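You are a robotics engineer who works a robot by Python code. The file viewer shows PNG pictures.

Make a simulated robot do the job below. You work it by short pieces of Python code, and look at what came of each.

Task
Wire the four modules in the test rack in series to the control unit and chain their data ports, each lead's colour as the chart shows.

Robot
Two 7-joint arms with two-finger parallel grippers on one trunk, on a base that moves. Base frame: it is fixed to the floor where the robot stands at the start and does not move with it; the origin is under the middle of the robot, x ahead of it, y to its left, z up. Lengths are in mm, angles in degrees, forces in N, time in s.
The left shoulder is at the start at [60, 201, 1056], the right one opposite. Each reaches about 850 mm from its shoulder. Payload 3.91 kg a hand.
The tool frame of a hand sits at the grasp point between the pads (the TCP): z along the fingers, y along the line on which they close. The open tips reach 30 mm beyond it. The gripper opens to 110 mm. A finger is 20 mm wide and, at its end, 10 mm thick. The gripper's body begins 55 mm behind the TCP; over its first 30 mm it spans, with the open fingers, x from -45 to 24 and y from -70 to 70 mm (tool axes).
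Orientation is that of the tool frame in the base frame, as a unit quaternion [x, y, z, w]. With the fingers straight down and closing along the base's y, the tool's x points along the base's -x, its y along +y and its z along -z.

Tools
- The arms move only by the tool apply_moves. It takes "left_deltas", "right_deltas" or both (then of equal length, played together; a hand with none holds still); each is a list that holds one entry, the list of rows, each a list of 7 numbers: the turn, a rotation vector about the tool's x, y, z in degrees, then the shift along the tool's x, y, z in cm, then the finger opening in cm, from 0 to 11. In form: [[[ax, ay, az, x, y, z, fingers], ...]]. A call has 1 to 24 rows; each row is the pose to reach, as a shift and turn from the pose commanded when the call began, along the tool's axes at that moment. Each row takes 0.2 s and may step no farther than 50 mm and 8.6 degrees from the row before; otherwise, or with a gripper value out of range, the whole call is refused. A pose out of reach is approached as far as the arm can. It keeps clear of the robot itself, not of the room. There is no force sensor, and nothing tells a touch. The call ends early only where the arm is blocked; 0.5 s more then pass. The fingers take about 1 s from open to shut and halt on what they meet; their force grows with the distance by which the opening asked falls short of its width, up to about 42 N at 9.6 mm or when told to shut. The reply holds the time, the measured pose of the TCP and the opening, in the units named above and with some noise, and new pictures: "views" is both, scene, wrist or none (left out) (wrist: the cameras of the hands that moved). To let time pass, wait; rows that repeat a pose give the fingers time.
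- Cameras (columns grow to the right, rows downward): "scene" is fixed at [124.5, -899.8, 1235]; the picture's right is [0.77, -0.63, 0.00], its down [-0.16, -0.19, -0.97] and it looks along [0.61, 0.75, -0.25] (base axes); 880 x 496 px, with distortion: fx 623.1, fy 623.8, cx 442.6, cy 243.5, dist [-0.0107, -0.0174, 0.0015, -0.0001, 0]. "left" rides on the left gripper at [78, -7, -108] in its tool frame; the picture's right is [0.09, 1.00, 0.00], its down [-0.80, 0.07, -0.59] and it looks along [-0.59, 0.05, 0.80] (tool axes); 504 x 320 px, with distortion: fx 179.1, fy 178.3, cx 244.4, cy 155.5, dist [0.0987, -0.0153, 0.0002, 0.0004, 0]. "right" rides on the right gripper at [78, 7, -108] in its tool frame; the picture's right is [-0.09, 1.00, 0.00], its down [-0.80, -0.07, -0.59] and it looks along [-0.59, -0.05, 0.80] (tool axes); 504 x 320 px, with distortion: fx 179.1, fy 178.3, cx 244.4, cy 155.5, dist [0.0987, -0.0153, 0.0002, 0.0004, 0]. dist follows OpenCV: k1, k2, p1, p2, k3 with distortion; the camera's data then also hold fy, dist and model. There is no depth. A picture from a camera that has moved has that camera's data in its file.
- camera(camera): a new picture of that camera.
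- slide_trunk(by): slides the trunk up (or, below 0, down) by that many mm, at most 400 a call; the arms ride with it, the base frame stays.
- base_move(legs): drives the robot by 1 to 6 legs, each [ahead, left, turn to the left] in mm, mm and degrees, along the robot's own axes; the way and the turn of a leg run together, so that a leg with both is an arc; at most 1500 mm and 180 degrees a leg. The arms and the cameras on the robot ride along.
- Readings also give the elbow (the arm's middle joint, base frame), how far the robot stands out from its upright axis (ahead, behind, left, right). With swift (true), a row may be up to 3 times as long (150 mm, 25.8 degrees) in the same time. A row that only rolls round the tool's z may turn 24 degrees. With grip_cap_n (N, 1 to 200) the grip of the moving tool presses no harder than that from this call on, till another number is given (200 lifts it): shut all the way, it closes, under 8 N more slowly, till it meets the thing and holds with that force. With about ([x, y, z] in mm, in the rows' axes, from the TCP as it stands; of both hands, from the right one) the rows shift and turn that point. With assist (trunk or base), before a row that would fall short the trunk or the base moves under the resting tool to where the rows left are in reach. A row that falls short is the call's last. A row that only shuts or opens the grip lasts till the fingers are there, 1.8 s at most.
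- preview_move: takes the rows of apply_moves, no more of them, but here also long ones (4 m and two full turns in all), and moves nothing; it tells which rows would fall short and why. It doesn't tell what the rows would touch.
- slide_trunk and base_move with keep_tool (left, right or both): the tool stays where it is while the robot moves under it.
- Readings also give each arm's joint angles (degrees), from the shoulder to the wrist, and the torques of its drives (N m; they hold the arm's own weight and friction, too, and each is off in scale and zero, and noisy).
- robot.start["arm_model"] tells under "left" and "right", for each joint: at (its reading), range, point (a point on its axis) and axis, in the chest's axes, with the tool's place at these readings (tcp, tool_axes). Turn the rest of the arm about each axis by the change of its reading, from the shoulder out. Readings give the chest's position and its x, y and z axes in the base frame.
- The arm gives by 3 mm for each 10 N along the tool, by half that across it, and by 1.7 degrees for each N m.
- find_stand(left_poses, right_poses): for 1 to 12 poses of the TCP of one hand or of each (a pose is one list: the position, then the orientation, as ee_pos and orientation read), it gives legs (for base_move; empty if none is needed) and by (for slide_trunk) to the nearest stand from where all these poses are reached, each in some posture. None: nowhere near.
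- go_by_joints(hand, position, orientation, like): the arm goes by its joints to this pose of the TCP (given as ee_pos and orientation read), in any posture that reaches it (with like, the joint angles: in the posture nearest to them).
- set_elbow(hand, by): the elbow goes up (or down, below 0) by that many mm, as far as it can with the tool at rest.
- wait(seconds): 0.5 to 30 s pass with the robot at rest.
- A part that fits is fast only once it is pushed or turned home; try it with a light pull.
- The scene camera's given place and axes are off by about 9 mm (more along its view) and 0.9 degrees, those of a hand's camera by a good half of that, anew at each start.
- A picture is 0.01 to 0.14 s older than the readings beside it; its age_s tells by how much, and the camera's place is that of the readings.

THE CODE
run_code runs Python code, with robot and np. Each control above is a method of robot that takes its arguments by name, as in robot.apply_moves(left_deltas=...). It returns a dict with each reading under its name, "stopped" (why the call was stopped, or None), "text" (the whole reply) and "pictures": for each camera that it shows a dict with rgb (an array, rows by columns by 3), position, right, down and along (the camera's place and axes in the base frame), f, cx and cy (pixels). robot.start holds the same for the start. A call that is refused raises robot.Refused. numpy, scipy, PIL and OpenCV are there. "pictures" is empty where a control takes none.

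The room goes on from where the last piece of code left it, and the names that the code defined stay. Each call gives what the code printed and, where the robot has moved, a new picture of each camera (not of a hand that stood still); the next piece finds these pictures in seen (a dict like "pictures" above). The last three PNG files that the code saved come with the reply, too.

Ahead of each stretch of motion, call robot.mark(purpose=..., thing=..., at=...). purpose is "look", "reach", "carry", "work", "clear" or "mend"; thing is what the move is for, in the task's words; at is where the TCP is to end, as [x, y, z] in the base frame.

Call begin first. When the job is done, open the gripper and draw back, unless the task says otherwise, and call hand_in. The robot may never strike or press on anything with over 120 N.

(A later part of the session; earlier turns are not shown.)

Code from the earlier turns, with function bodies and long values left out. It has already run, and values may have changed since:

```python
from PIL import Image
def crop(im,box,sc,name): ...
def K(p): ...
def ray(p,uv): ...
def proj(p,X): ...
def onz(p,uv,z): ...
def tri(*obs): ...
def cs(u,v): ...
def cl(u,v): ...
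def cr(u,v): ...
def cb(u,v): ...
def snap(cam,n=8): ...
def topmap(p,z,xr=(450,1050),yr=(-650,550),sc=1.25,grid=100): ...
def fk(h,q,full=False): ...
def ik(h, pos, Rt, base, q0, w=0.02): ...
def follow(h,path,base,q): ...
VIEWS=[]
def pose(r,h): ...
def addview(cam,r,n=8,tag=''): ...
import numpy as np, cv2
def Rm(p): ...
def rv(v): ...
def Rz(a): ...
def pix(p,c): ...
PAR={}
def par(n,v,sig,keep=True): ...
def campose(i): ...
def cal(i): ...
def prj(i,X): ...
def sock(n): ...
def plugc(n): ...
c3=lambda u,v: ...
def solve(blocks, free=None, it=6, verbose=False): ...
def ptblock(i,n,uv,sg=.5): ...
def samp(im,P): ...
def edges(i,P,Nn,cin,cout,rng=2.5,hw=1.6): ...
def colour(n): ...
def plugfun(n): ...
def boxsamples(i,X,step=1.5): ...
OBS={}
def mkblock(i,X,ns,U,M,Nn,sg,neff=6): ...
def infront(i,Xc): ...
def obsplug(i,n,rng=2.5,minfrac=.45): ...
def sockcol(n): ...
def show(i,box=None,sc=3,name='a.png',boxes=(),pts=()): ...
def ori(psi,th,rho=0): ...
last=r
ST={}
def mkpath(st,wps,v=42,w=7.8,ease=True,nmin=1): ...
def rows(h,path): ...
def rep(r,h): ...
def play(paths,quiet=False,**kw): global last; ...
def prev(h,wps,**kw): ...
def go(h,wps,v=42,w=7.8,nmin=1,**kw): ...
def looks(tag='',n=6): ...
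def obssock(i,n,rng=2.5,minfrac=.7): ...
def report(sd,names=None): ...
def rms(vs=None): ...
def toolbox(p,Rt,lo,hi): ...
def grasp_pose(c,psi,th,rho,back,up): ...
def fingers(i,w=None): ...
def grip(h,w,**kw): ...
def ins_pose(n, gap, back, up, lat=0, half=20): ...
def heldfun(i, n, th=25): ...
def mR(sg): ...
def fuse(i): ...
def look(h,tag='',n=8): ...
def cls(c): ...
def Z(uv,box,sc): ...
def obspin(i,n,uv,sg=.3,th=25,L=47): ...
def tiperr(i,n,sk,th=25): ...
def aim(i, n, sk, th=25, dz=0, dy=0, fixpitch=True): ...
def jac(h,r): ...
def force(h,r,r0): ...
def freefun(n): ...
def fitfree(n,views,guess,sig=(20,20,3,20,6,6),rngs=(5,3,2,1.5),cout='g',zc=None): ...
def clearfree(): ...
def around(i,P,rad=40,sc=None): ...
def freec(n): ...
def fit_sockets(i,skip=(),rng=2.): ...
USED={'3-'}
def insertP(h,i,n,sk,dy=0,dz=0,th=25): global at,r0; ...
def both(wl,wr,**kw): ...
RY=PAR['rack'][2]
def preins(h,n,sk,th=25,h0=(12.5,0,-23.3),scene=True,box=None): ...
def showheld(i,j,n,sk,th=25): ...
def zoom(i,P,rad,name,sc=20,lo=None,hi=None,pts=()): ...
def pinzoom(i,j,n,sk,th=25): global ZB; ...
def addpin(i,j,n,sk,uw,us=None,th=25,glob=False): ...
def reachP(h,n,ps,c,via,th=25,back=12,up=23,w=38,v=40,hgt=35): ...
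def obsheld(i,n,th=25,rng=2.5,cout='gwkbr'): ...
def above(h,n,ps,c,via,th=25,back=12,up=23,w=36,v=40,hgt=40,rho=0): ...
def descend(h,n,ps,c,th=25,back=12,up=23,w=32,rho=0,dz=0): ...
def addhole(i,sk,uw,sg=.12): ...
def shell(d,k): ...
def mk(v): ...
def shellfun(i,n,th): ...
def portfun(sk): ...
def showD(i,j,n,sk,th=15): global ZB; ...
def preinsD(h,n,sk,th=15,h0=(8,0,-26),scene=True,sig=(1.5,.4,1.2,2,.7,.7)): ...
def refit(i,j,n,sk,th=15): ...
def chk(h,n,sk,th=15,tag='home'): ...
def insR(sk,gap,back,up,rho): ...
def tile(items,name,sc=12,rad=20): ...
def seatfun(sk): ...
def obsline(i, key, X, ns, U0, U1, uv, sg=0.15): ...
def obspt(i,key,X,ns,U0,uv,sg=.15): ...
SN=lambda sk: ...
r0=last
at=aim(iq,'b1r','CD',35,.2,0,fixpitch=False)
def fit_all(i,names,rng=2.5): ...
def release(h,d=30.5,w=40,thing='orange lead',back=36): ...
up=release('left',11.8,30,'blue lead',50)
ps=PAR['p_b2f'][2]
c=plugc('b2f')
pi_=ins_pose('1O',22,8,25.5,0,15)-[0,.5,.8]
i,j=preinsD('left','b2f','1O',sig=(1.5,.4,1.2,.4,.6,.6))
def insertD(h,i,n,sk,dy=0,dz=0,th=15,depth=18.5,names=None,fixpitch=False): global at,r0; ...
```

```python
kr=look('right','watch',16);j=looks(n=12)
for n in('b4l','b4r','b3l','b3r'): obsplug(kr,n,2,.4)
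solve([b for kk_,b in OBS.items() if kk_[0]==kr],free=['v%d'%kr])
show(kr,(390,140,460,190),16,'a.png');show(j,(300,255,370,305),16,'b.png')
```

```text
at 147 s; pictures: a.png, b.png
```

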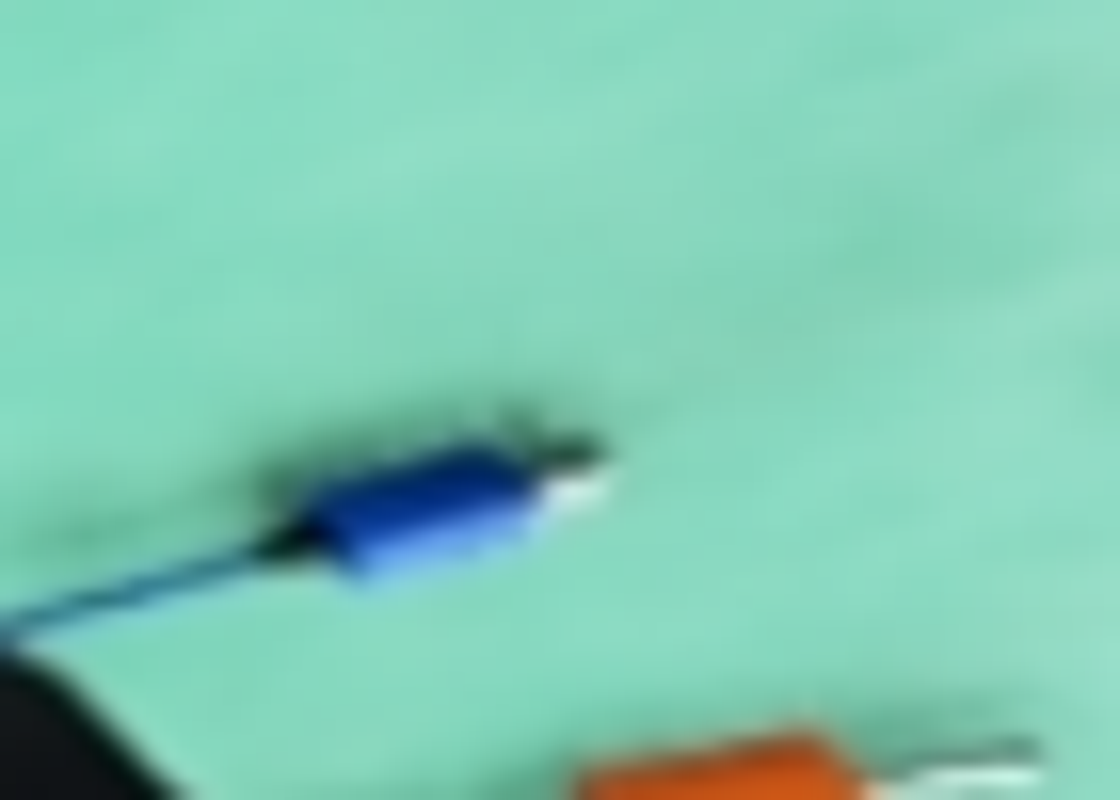

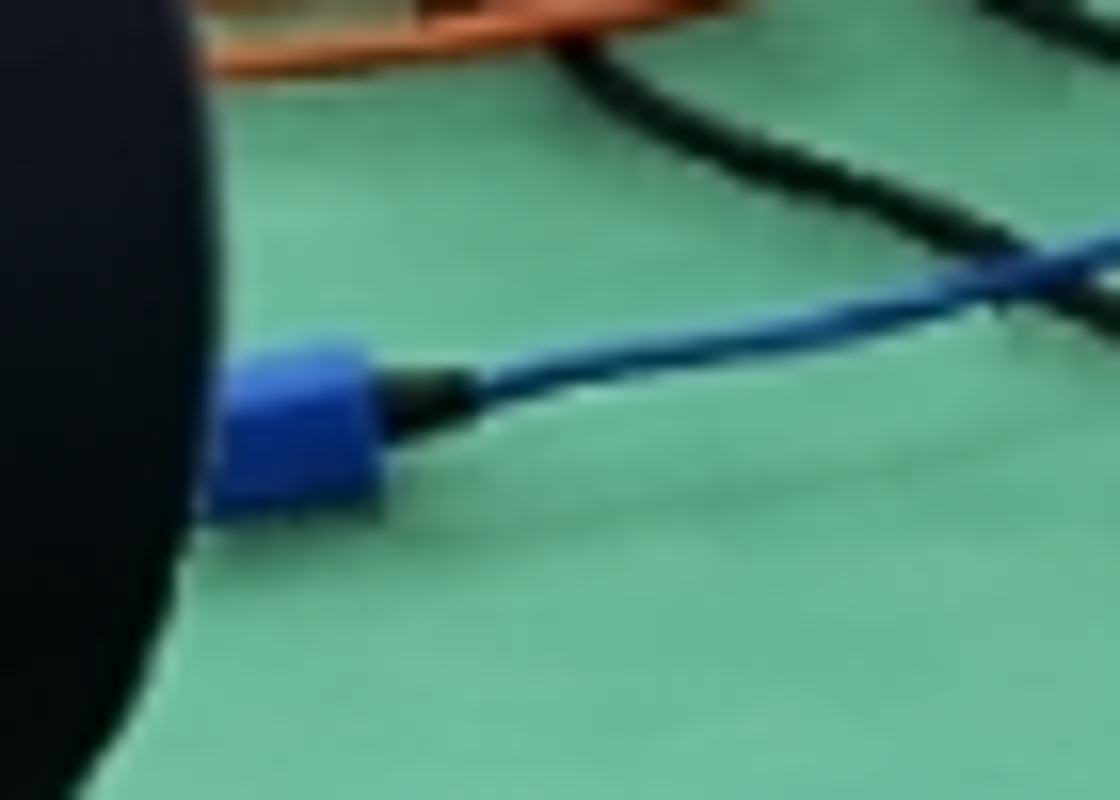

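```python
c=onz(cal(kr),Z((428,512),(390,140),16),862.5);print(c)
X=fitfree('b2n',[kr,j],(c[0],c[1],170),sig=(20,20,2,15,6,6),rngs=(2,2,1.5),zc=8);show(j,(300,255,370,305),12,'b.png',[X]);clearfree()
up=release('left',13.5,30,'blue lead')
ps=PAR['f_b2n'][3]
i=above('left','b2n',ps,freec('b2n'),[up,(750,115,1040,80,17,0,32)],th=20,back=10,up=25,w=32)
v=PAR['f_b2n'];X=fitfree('b2n',[i,kr,j],(v[0],v[1],v[3]),sig=(10,10,2,10,6,6),zc=8)
def shellof(X):
    d=PAR['dimD'];return lambda U:X(((U+[.5,0,0])*[28-d[0]/2,12,7.5]+[d[0]/2,0,0])/d)
show(i,(215,75,290,155),10,'a.png',[X,shellof(X)]);clearfree();show(i,(215,75,290,155),10,'c.png')
```

```text
[642.22 147.33 862.5 ]
b2n [643.24 147.73   8.79 170.92  -1.83  -0.17] [0.54 1.61 0.65 4.28 2.38 2.13] [0.5, 0.4]
left t 153.6 pos [668.8 143.6 926.6] err [ 2.18 -0.39  1.39] rot [ 0.23 -0.04 -0.16] w 31.4 q [-40.2, 56.5, -67.6, 95.3, 22.9, 70.8, 141.2] tq [-4.79, -11.62, -3.33, -4.05, -0.22, 0.39, 0.06] stop None
b2n [644.12 147.2    8.88 155.89  -6.98  -2.28] [0.33 0.17 0.19 1.   1.44 1.6 ] [1.3, 1.1, 0.5]
at 154 s; pictures: scene, left, b.png, a.png, c.png
```

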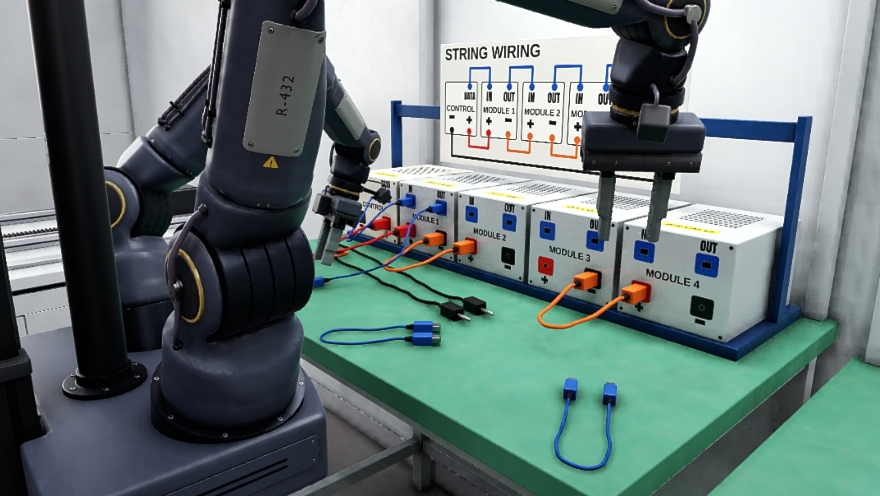

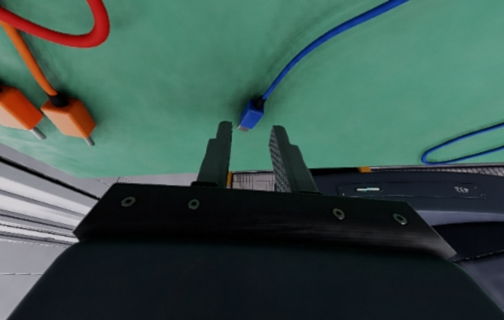

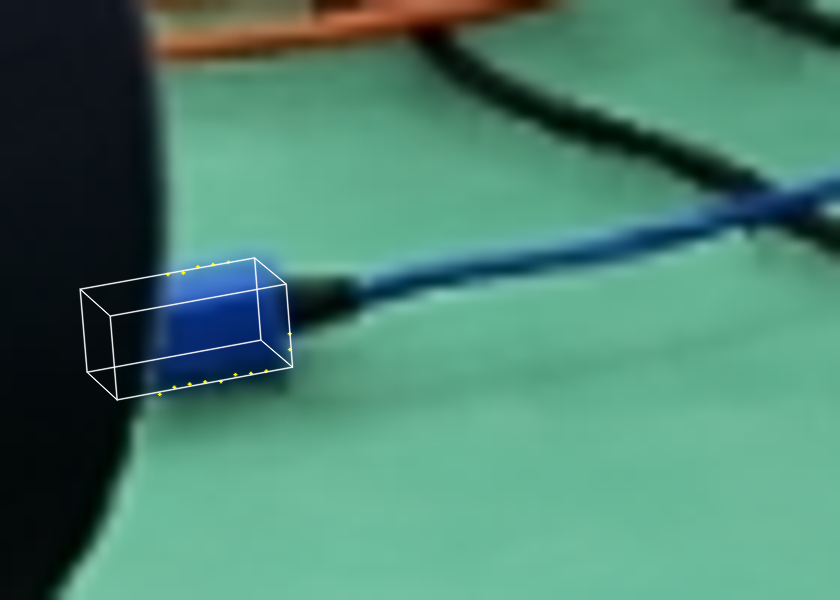

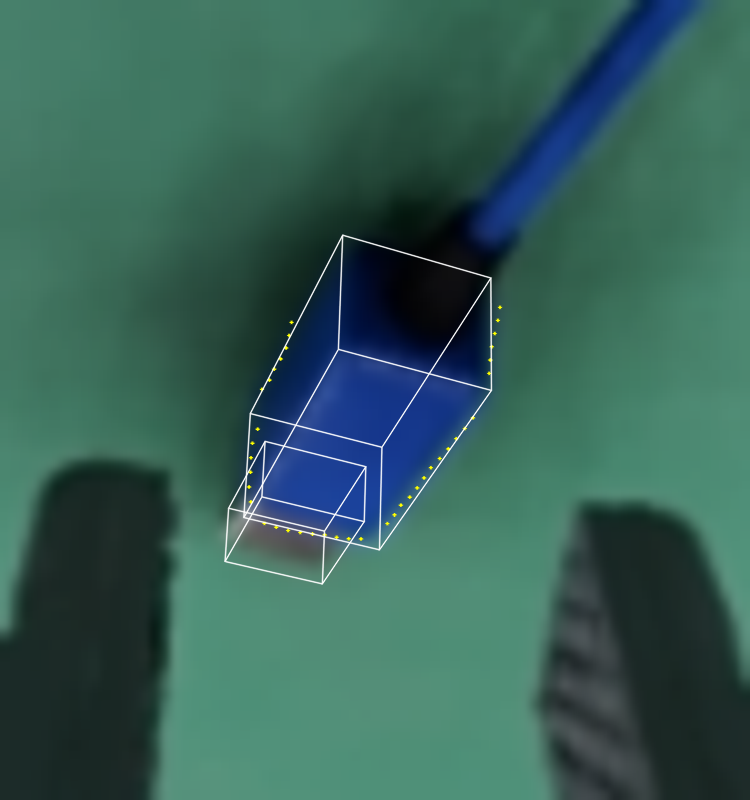

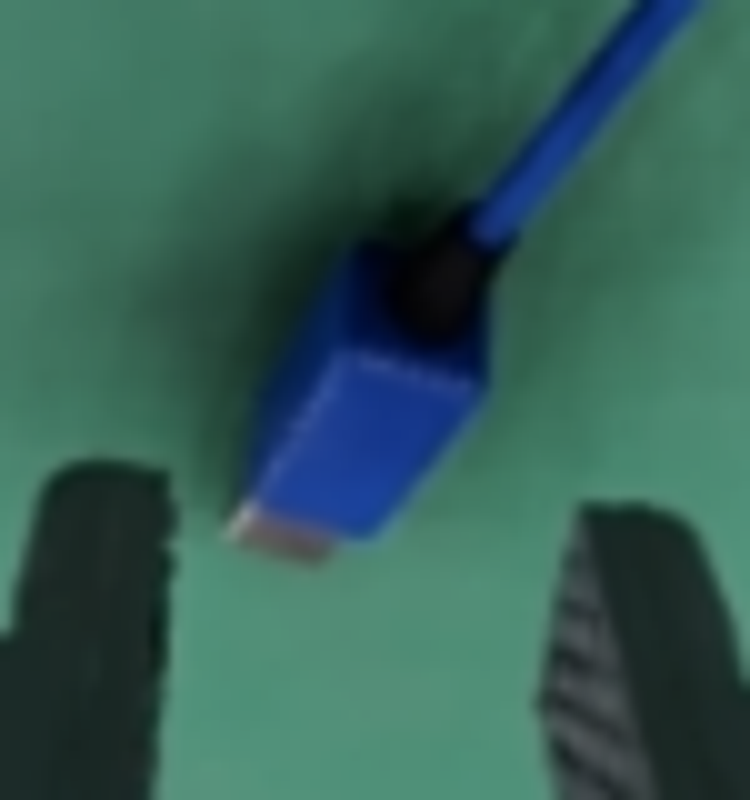

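```python
v=PAR['f_b2n'].copy();c=freec('b2n');c[2]=PAR['table'][0]+9.3
descend('left','b2n',v[3],c,th=12,back=6.4,up=23.4,w=30,dz=-.8)
pi_=ins_pose('2I',24,10,22.5,0,15)
robot.mark(purpose='carry',thing='blue lead',at=[float(x) for x in ins_pose('2I',0,10,22.5,0,15)])
go('left',[(662,140,945,145,14,0,0),(740,95,1030,80,18,0,0),(815,35,1030,22,21,0,0),(*pi_,RY,21,0,0)],v=38,w=7.5)
i,j=preinsD('left','b2n','2I',th=21,h0=(10,0,-23),sig=(2,.4,2,4,.6,.6))
```

```text
left t 155.0 pos [649.2 145.8 885.5] err [ 0.59  1.45 -0.23] rot [0.07 0.07 0.32] w 30.8 q [-40.8, 52.6, -62.9, 107.4, 23.4, 51.1, 126.6] tq [-4.64, -10.61, -3.08, -3.7, -0.13, 0.21, 0.09] stop None
left t 155.9 pos [649.6 145.8 885.5] err [ 0.99  1.45 -0.23] rot [ 0.26  0.04 -0.07] w 14.5 q [-40.8, 52.7, -62.9, 107.3, 23.3, 51.1, 126.5] tq [-4.33, -10.49, -2.66, -3.53, -0.09, 0.01, 0.02] stop None
left t 160.8 pos [ 876.2   14.7 1007.7] err [0.14 0.37 2.98] rot [0.04 0.02 0.04] w 14.9 q [-29.6, 45.2, -24.3, 74.2, -9.4, 46.9, 16.9] tq [-5.63, -15.21, 0.2, -6.1, -0.06, -0.54, 0.09] stop None
90 91 ['2-', '2O', '3+', '3I']
v90 [-0.36  0.51  0.11  0.01 -0.02 -0.01] [0.26 0.14 0.19 0.05 0.05 0.05]
h_b2n [  8.08  -0.34 -21.6    5.     0.1    0.36] [0.78 0.17 0.36 1.79 0.49 0.56]
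{(90, '2-'): 0.5, (90, '2O'): 0.5, (90, '3+'): 0.5, (90, '3I'): 0.4, (90, 'hb2n'): 1.0, (91, 'hb2n'): 0.9}
tip [-12.97   0.51   5.99] front [-26.42   0.49   4.82] yaw 0.06 pitch 4.98
at 161 s; pictures: scene, left, a.png, b.png, c.png
```

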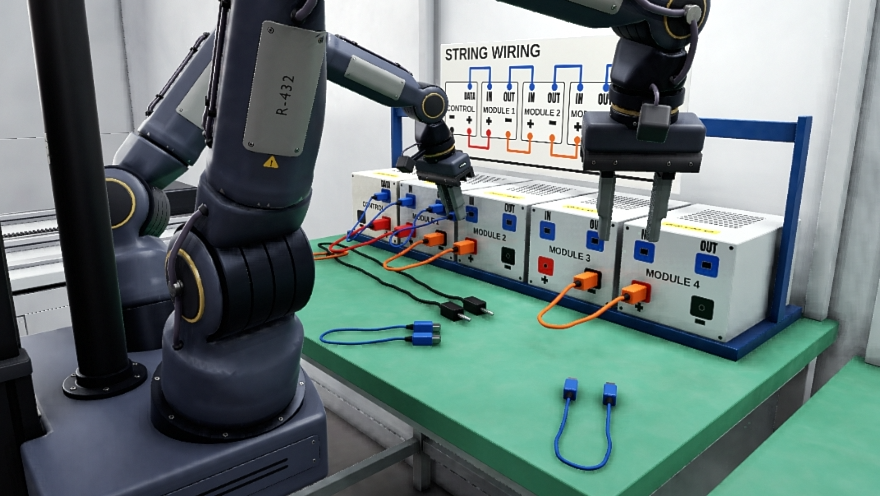

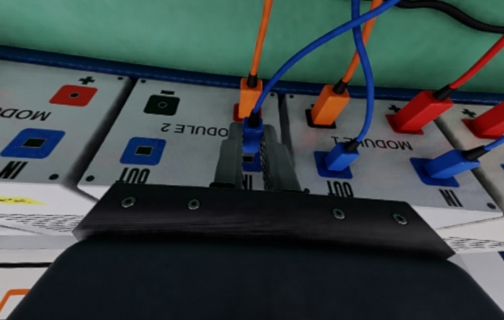

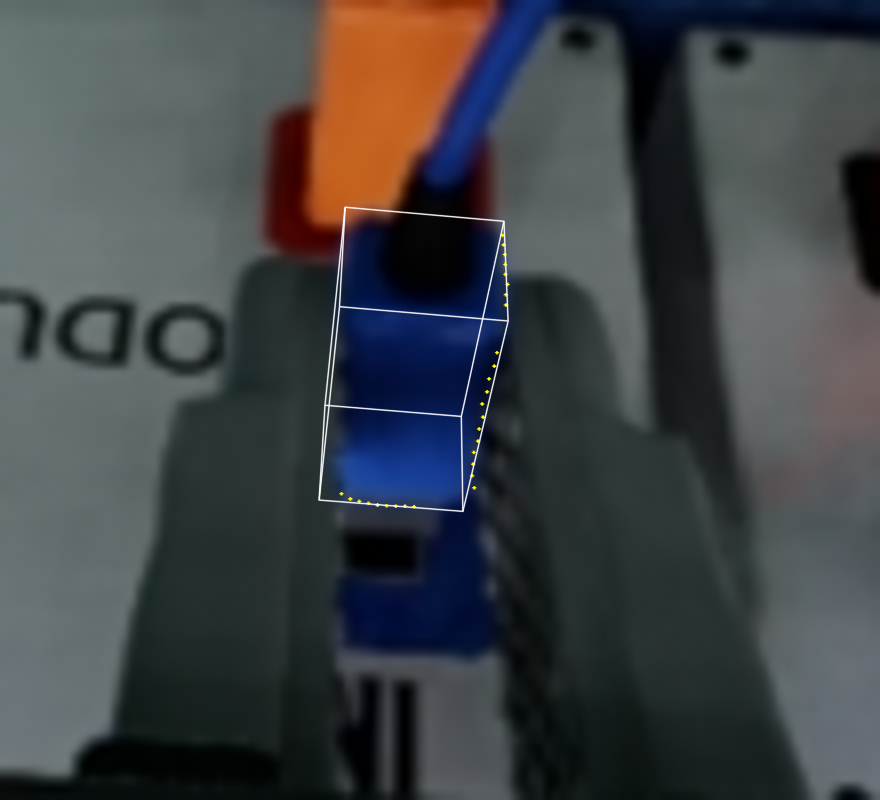

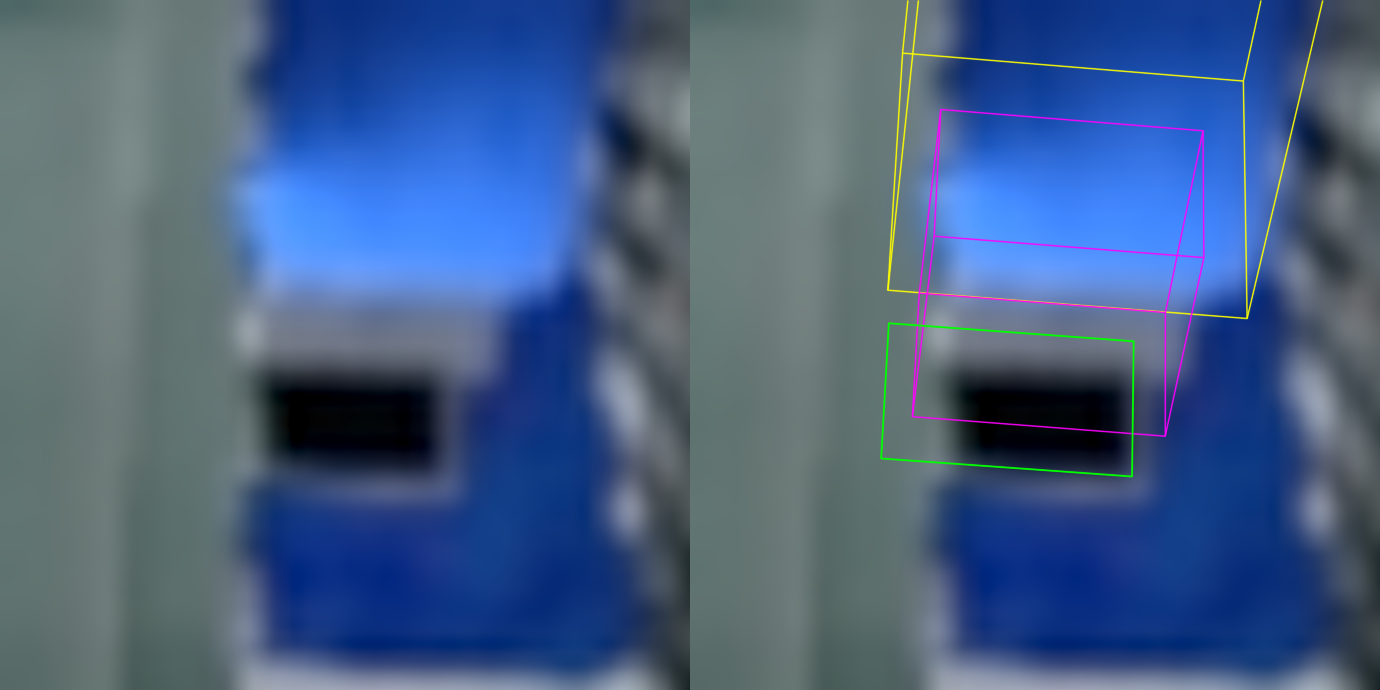

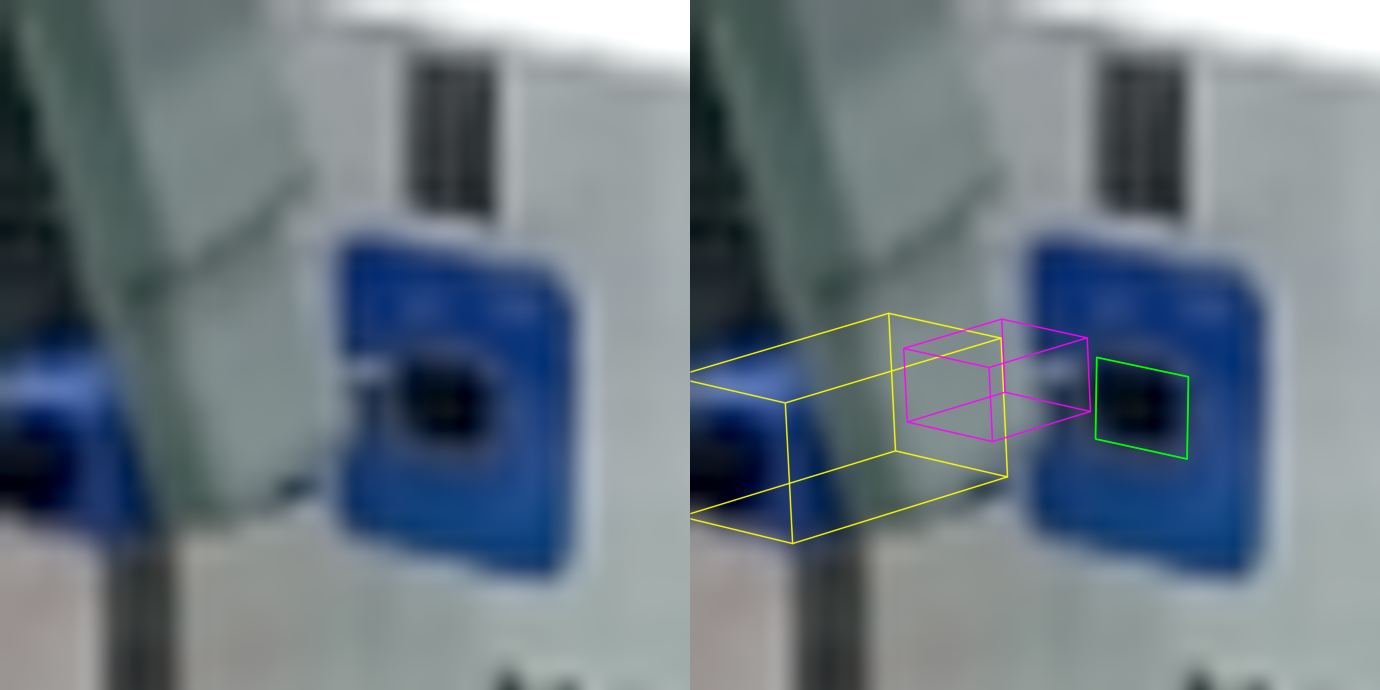

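```python
FE=np.array([[-14.5,-5,-7.5],[-14,0,7.3],[14,0,7.5],[27,0,3.75],[-25,0,2],[-14.5,0,5]])
def featfit(i,n,th,vs,ref=(83,'b2f',15,(200,297,482,530,150,268)),sg=(.35,.25,.25,.2,.35,.3)):
    Xr,_=heldfun(ref[0],ref[1],ref[2]);d=PAR['dimD']
    bias=np.array([Z((0,v),(200,90),8)[1] for v in ref[3]])-prj(ref[0],Xr(FE/d))[:,1]
    X,ns=heldfun(i,n,th);ok=np.array([v is not None for v in vs]);m=np.array([Z((0,v or 0),(200,90),8)[1] for v in vs])-bias
    OBS[(i,'feat')]=(lambda:((prj(i,X(FE/PAR['dimD']))[:,1]-m)/sg)[ok],list(dict.fromkeys(ns+['cam_'+VIEWS[i]['cam'],'v%d'%i])),3.,1.);return bias
def profile(i,u0=247.5,u1=251,name='a.png',refs=(83,)):
    out=[]
    for k in(*refs,i):
        im=cv2.resize(VIEWS[k]['f32'][90:190,235:275],None,fx=8,fy=8,interpolation=cv2.INTER_CUBIC);im=(np.clip(im/170,0,1)**.6*255).astype(np.uint8).copy()
        for v in range(100,600,50): cv2.line(im,(0,v),(25,v),(255,255,0),1);cv2.putText(im,str(v),(28,v+4),0,.4,(255,255,0),1)
        out.append(im[80:640])
    Image.fromarray(np.hstack(out)).resize((320*len(out)*2,1120),Image.BICUBIC).save(name)
profile(i)
print(featfit(i,'b2n',21,(226,328,497,533,183,299)))
OBS.pop((j,'hb2n'),None);OBS.pop((i,'hb2n'),None)
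par('h_b2n',[10,-.1,-22.5,0,.15,.3],(1.2,.15,1.2,5,.3,.3))
refit(i,j,'b2n','2I',21);tiperr(i,'b2n','2I',21);print(OBS[(i,'feat')][0]());showD(i,j,'b2n','2I',21)
```

```text
[ 1.27  0.08 -0.25  0.07 -2.29 -1.05]
v90 [-0.28  0.48  0.06  0.   -0.02 -0.02] [0.26 0.14 0.19 0.05 0.05 0.05]
h_b2n [ 10.    -0.1  -23.46   1.25   0.17   0.28] [0.85 0.15 0.66 0.47 0.3  0.3 ]
{(90, '2-'): 0.5, (90, '2O'): 0.5, (90, '3+'): 0.5, (90, '3I'): 0.4, (90, 'feat'): 1.0}
tip [-10.86   0.74   2.24] front [-24.36   0.71   1.96] yaw 0.13 pitch 1.22
[-2.2   0.62 -0.64  0.76  0.62 -0.17]
at 161 s; pictures: a.png, b.png, c.png
```

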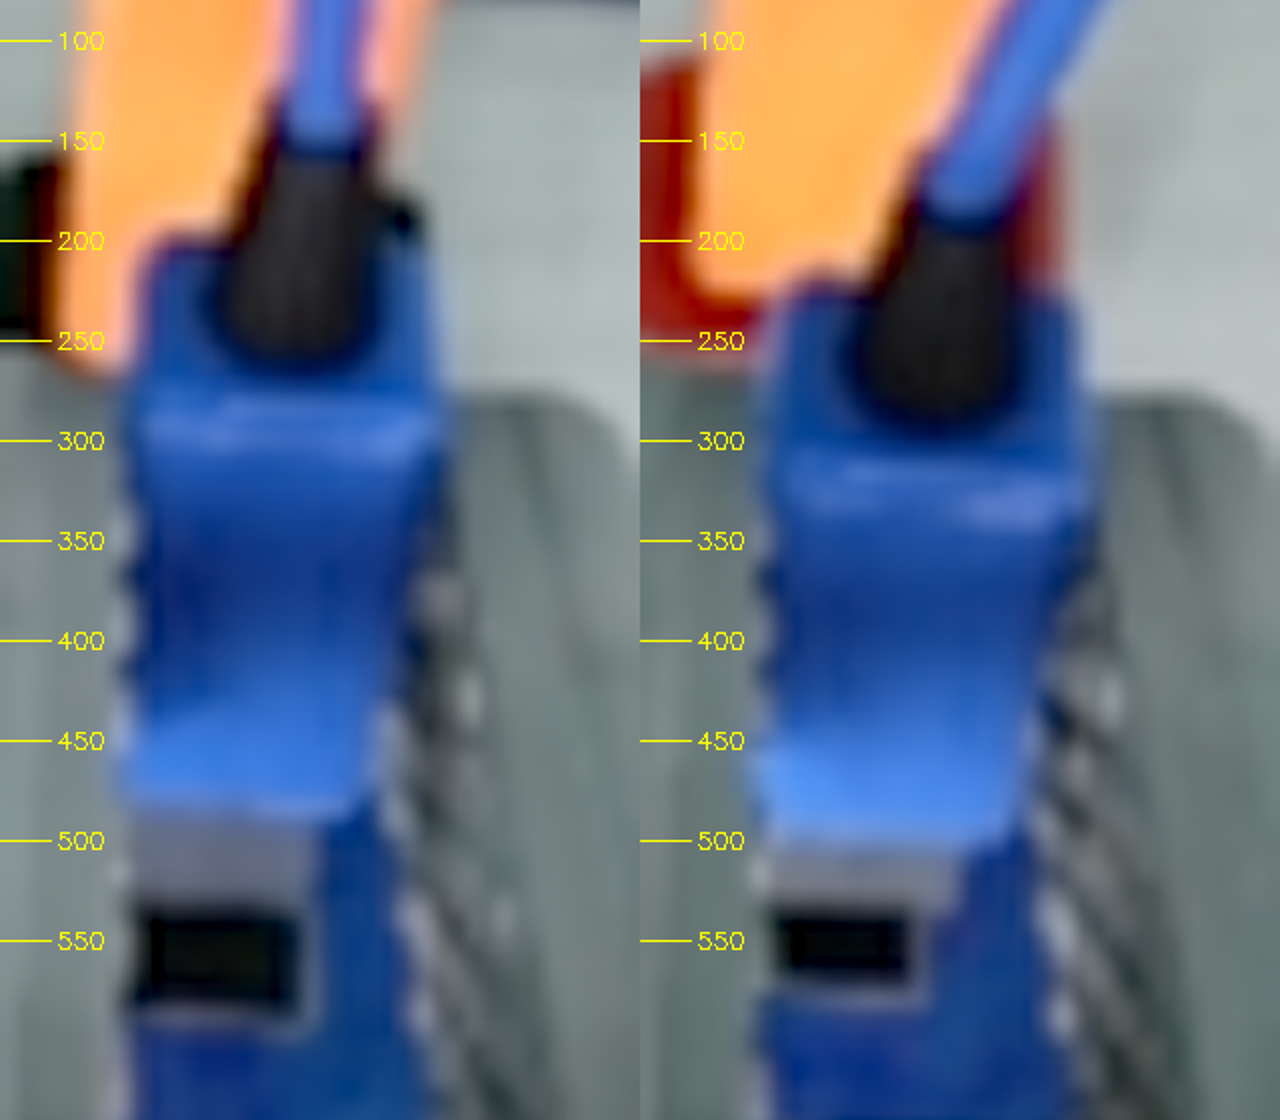

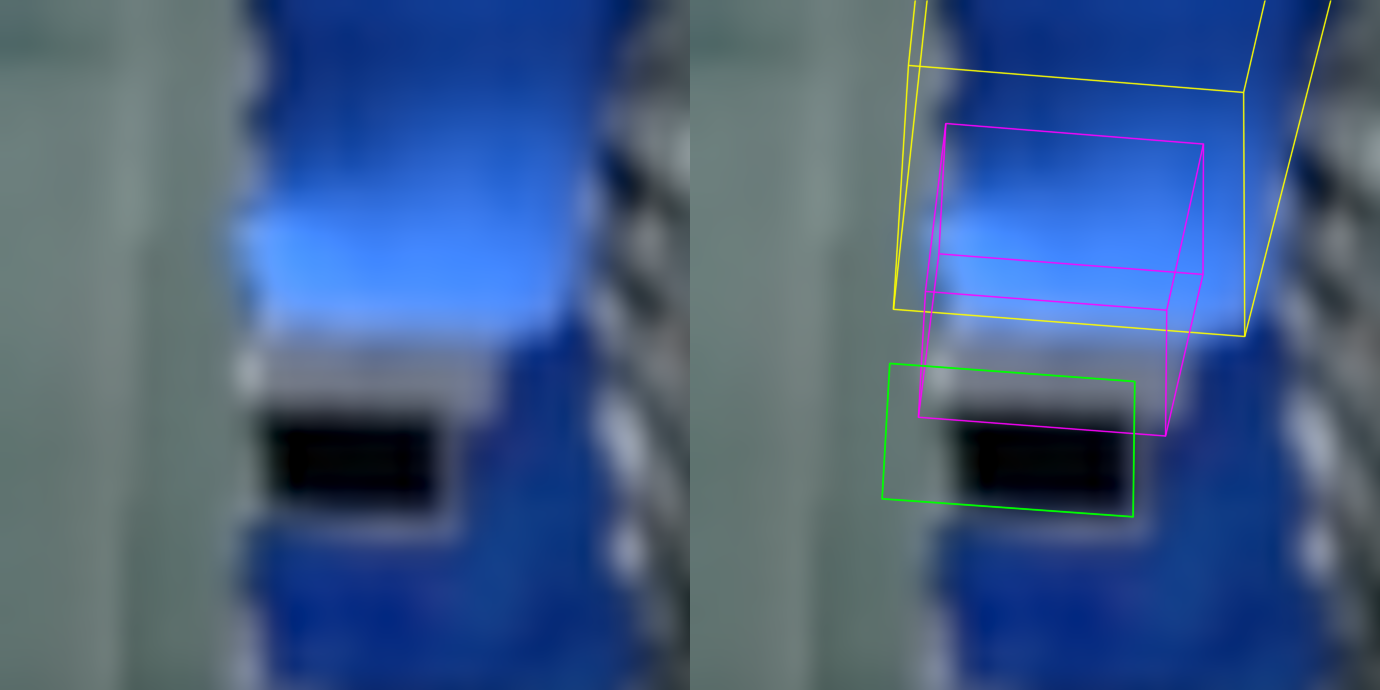

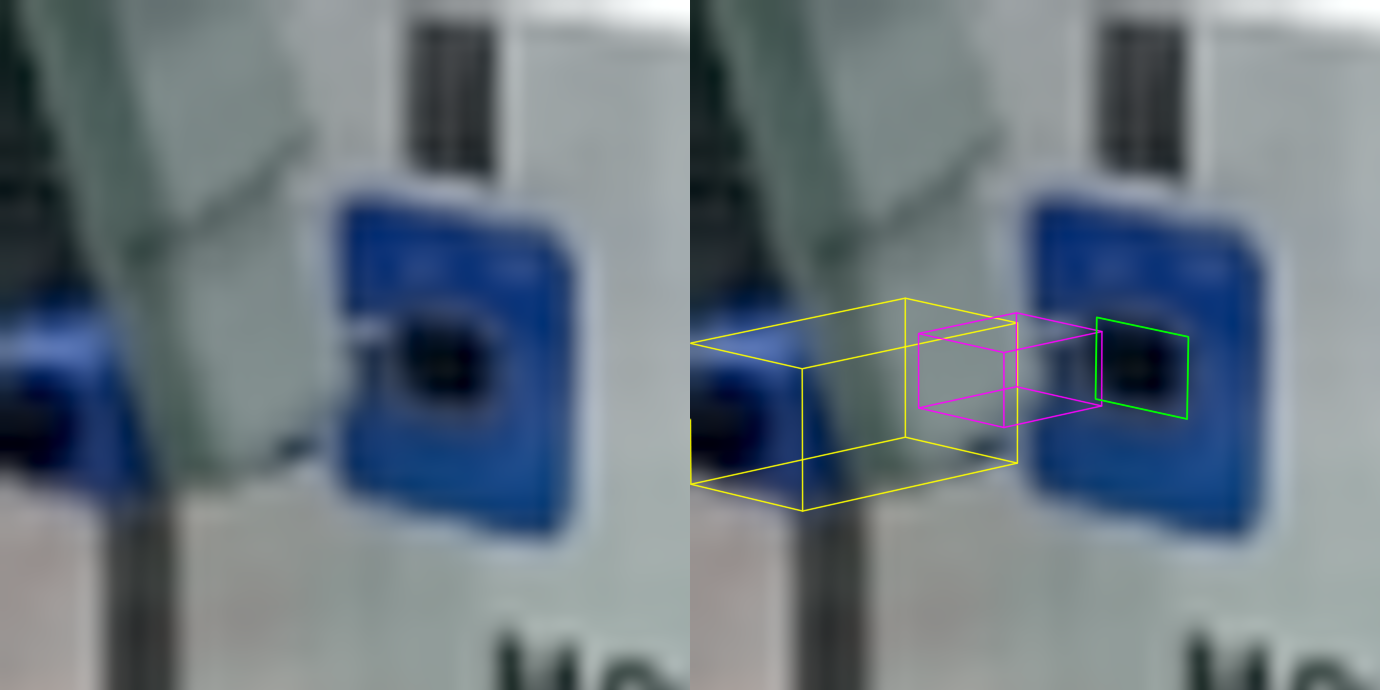

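```python
def tails(items,name='a.png',rad=13,sc=26):
    out=[];B_=[]
    for k,n,th in items:
        X=heldfun(k,n,th)[0];d=PAR['dimD'];P=X(np.array([[-14.5,0,0],[-25,0,0],[-14.5,-7.8,7.5],[-14.5,-7.8,-7.5],[-14.5,7.8,7.5]])/d)
        box,I=zoom(k,P[0],rad,None,sc=sc,lo=0,hi=200,pts=P);out.append(I[:2*rad*sc,:2*rad*sc]);B_.append(box)
    Image.fromarray(np.hstack(out)).save(name);return B_
TB=tails([(84,'b2f',15),(j,'b2n',21)])
```

```text
mark [370. 361.]
  mark [268. 379.]
  mark [435. 282.]
  mark [435. 471.]
  mark [305. 253.]
  mark [359. 372.]
  mark [255. 395.]
  mark [430. 290.]
  mark [431. 488.]
  mark [286. 258.]
at 161 s; pictures: a.png
```

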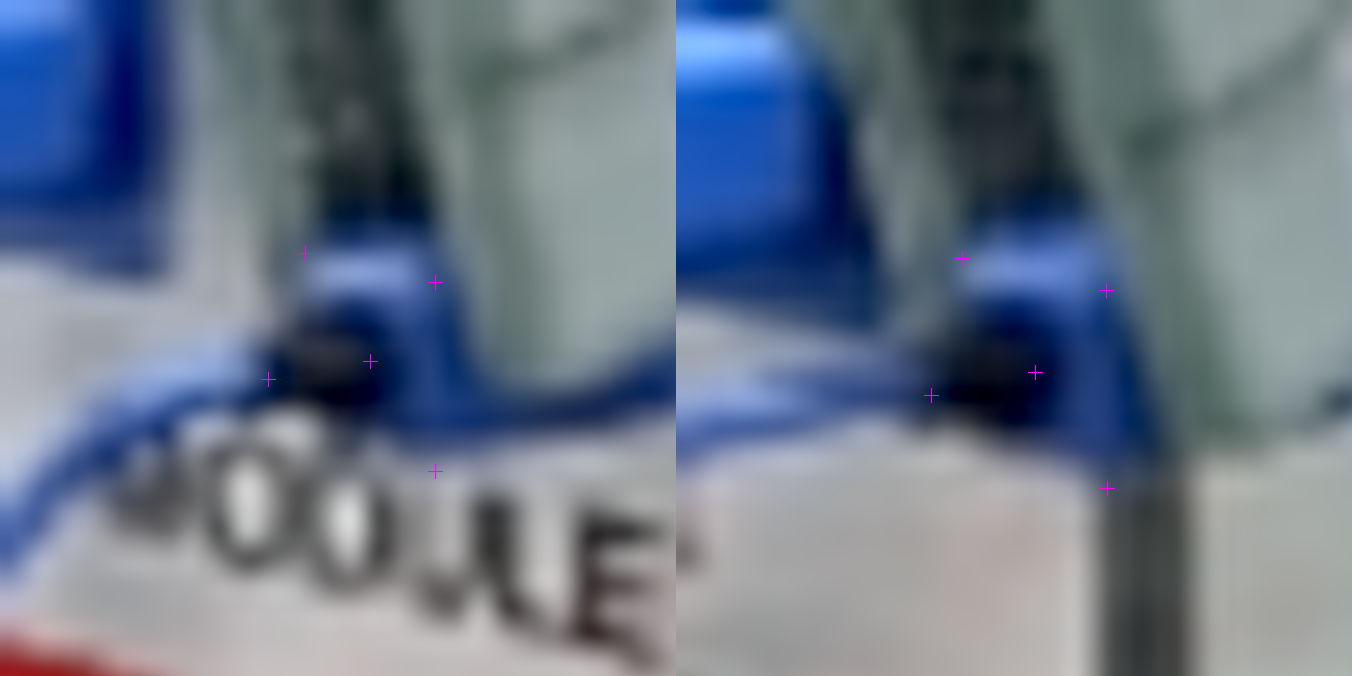

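```python
insertD('left',i,'b2n','2I',dy=-.1,dz=-.25,th=21,fixpitch=True,depth=19)
j=looks();show(j,(330,170,520,300),6,'a.png')
```

```text
tip [-10.86   0.74   2.24] front [-24.36   0.71   1.96] yaw 0.13 pitch 1.22
F entry [ 0.54 -0.08 -0.28]
left t 163.0 pos [ 901.8   15.8 1005.7] err [-4.59  0.    2.67] rot [0.05 0.61 0.17] w 14.9 q [-26.1, 50.1, -22.6, 64.7, -7.8, 52.3, 14.8] tq [-4.1, -16.08, -1.24, -8.62, -0.6, -2.81, 0.03] stop None
F [12.66  0.64 -1.82]
92 ['2-', '2O', '3+']
{(92, '2-'): 0.7, (92, '2O'): 0.5, (92, '3+'): 0.5, (92, 'hb2n'): 1.4}
tip [13.95  0.17 -0.52] front [ 0.45  0.15 -0.45] yaw 0.12 pitch -0.27
at 163 s; pictures: scene, left, b.png, c.png, a.png
```

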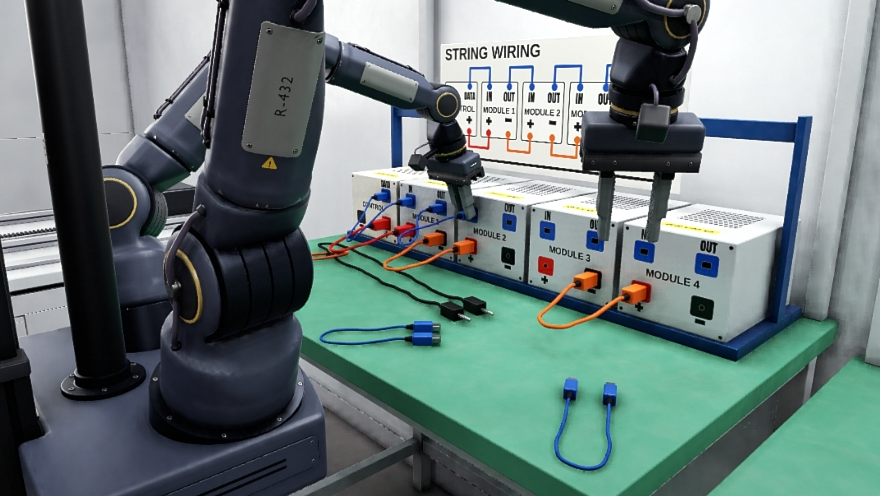

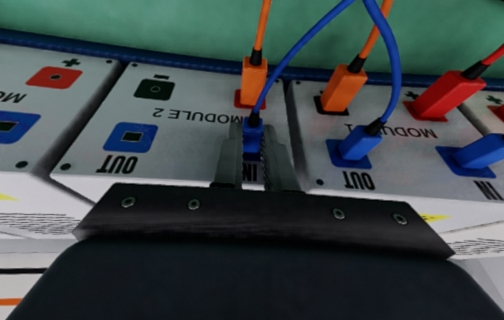

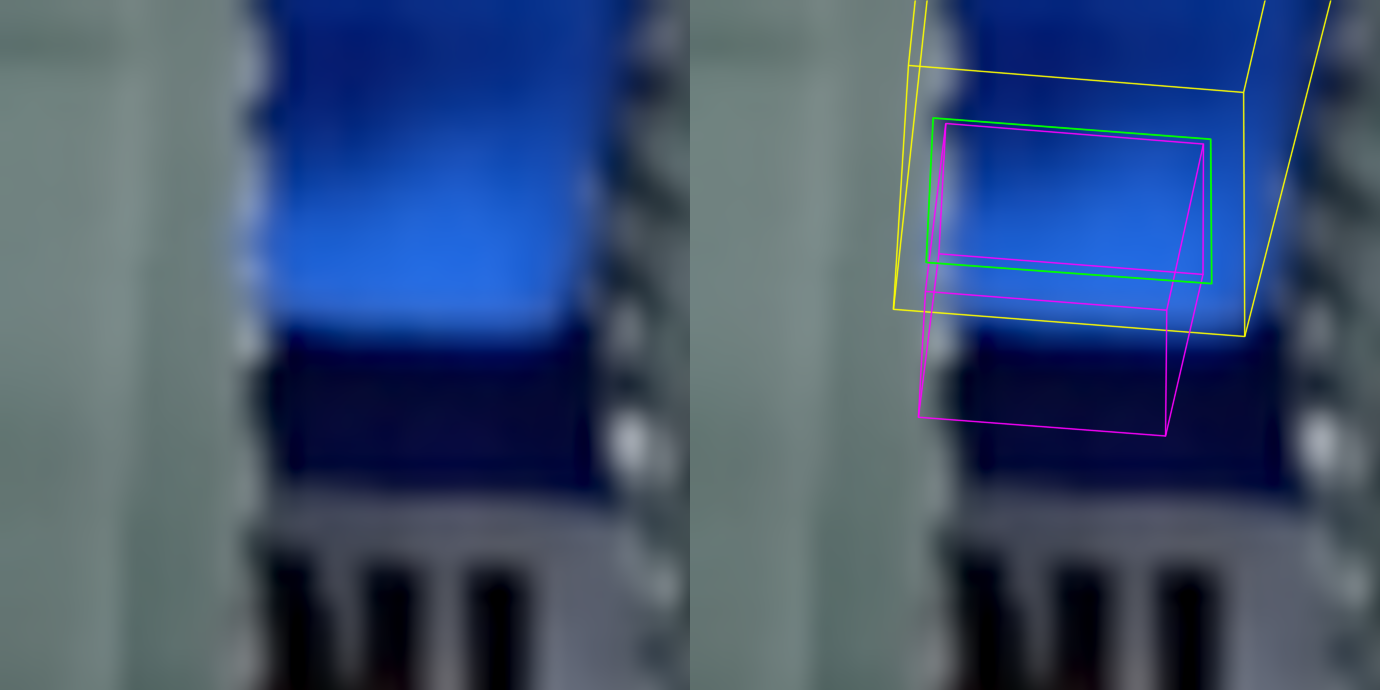

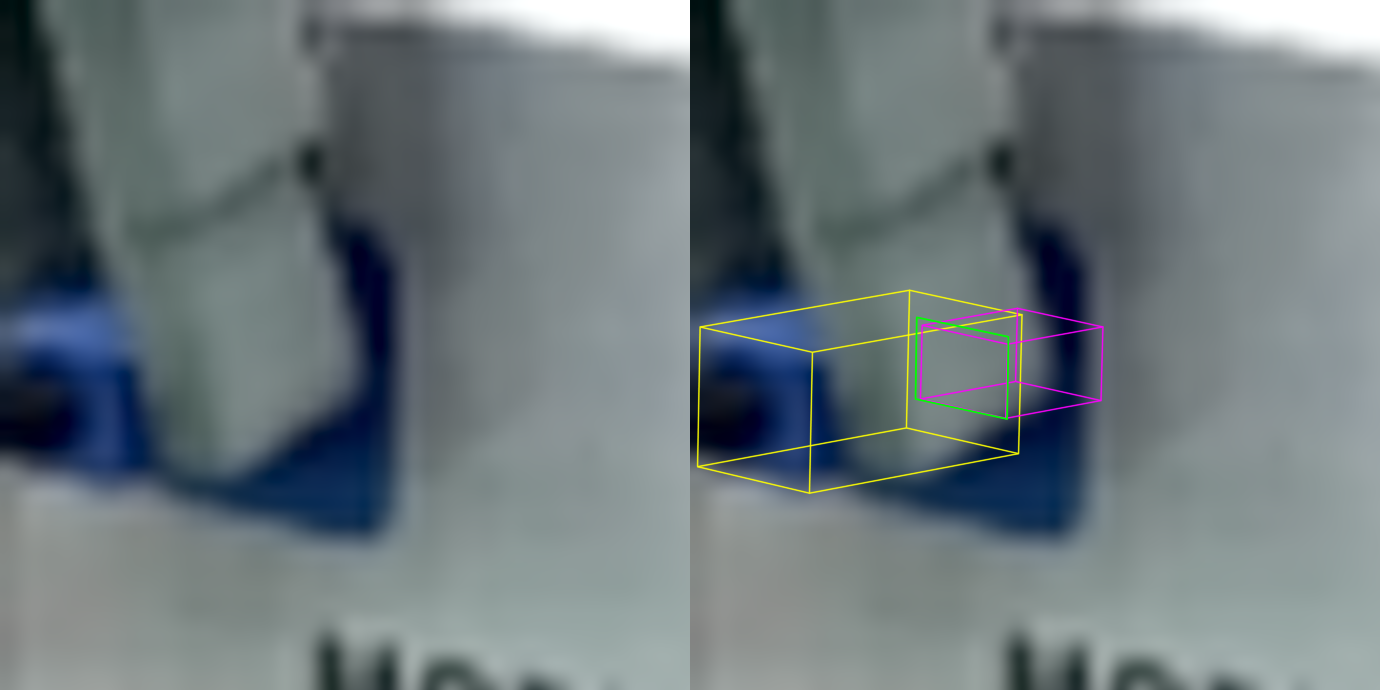

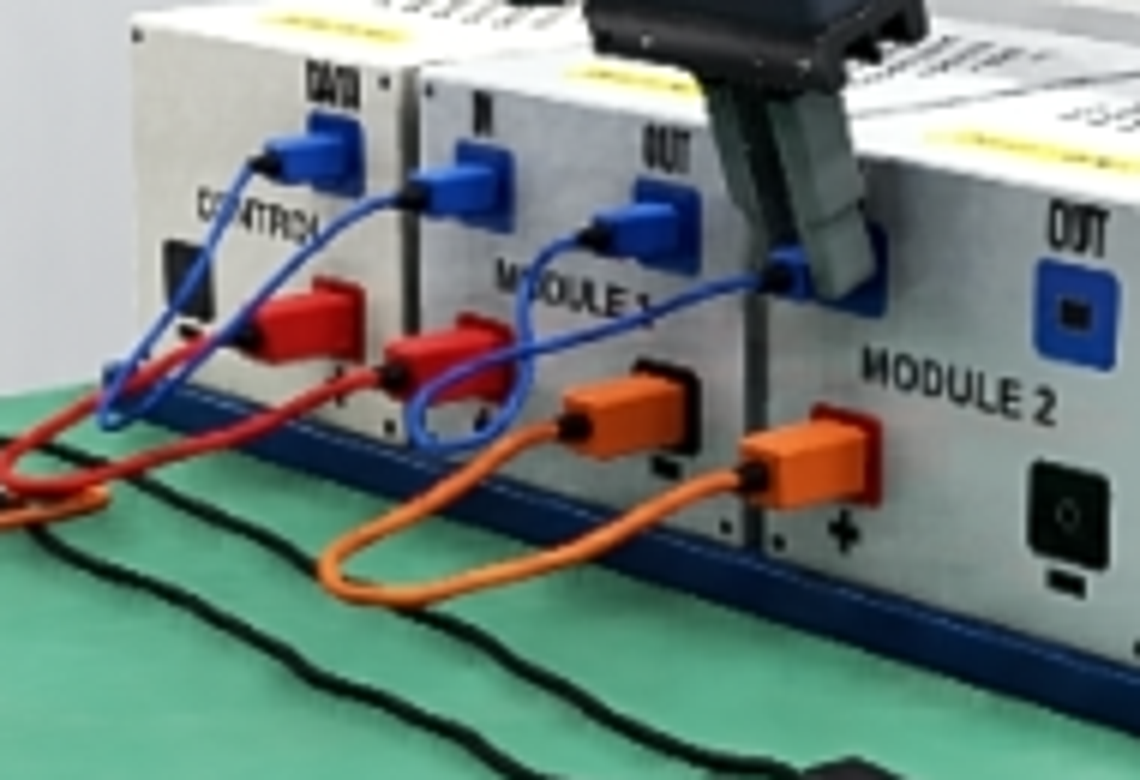

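```python
up=release('left',14,30,'blue lead')
ps=PAR['p_b3l'][2];g=grasp_pose(plugc('b3l'),ps,15,0,8,25.5);pre=g-40*ori(ps,15)[:,2]
robot.mark(purpose='reach',thing='blue lead',at=[float(x) for x in g])
both([up,(810,70,1090,-25,18,0,34),(760,130,1110,-70,15,0,36)],[(665,-300,1040,0,15,0,34),(*pre,ps,15,0,30)])
i=look('right','above b3l');kl=look('left','watch')
Xs=[fitfree(n,[i],PAR['p_'+n],sig=(5,5,.3,5,.5,.5),zc=7.2) for n in('b3l','b3r')];print(PAR['p_b3l'],PAR['p_b3r'])
show(i,(130,20,380,190),4,'a.png',Xs+fingers(i));clearfree()
```

```text
left t 168.0 pos [ 761.7  128.9 1110.9] err [ 1.7 -1.1  0.9] rot [-0.41 -0.14  0.05] w 35.8 q [-4.4, 22.9, -4.3, 75.5, -3.8, 77.3, -72.8] tq [-4.67, -11.54, 2.15, -6.01, 0.21, -0.16, 0.06] stop None
right t 168.0 pos [ 661.7 -145.7  923.9] err [ 0.86  0.91 -1.08] rot [-0.25 -0.28 -0.06] w 30.7 q [98.7, -63.1, 114.1, 111.5, 34.4, 43.4, 44.7] tq [-2.34, 10.78, -4.1, -3.95, -0.09, -0.11, 0.0] stop None
b3l [ 674.88 -157.91    7.24  -37.95    0.      0.18] [0.38 0.33 0.3  0.8  0.5  0.46] [0.8]
b3r [ 645.74 -195.84    7.15  -39.66   -0.07   -0.1 ] [0.3  0.38 0.3  0.98 0.49 0.48] [1.1]
[ 675.09 -158.18  -39.08] [ 645.53 -195.97  -39.21]
at 168 s; pictures: scene, right, left, a.png
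```

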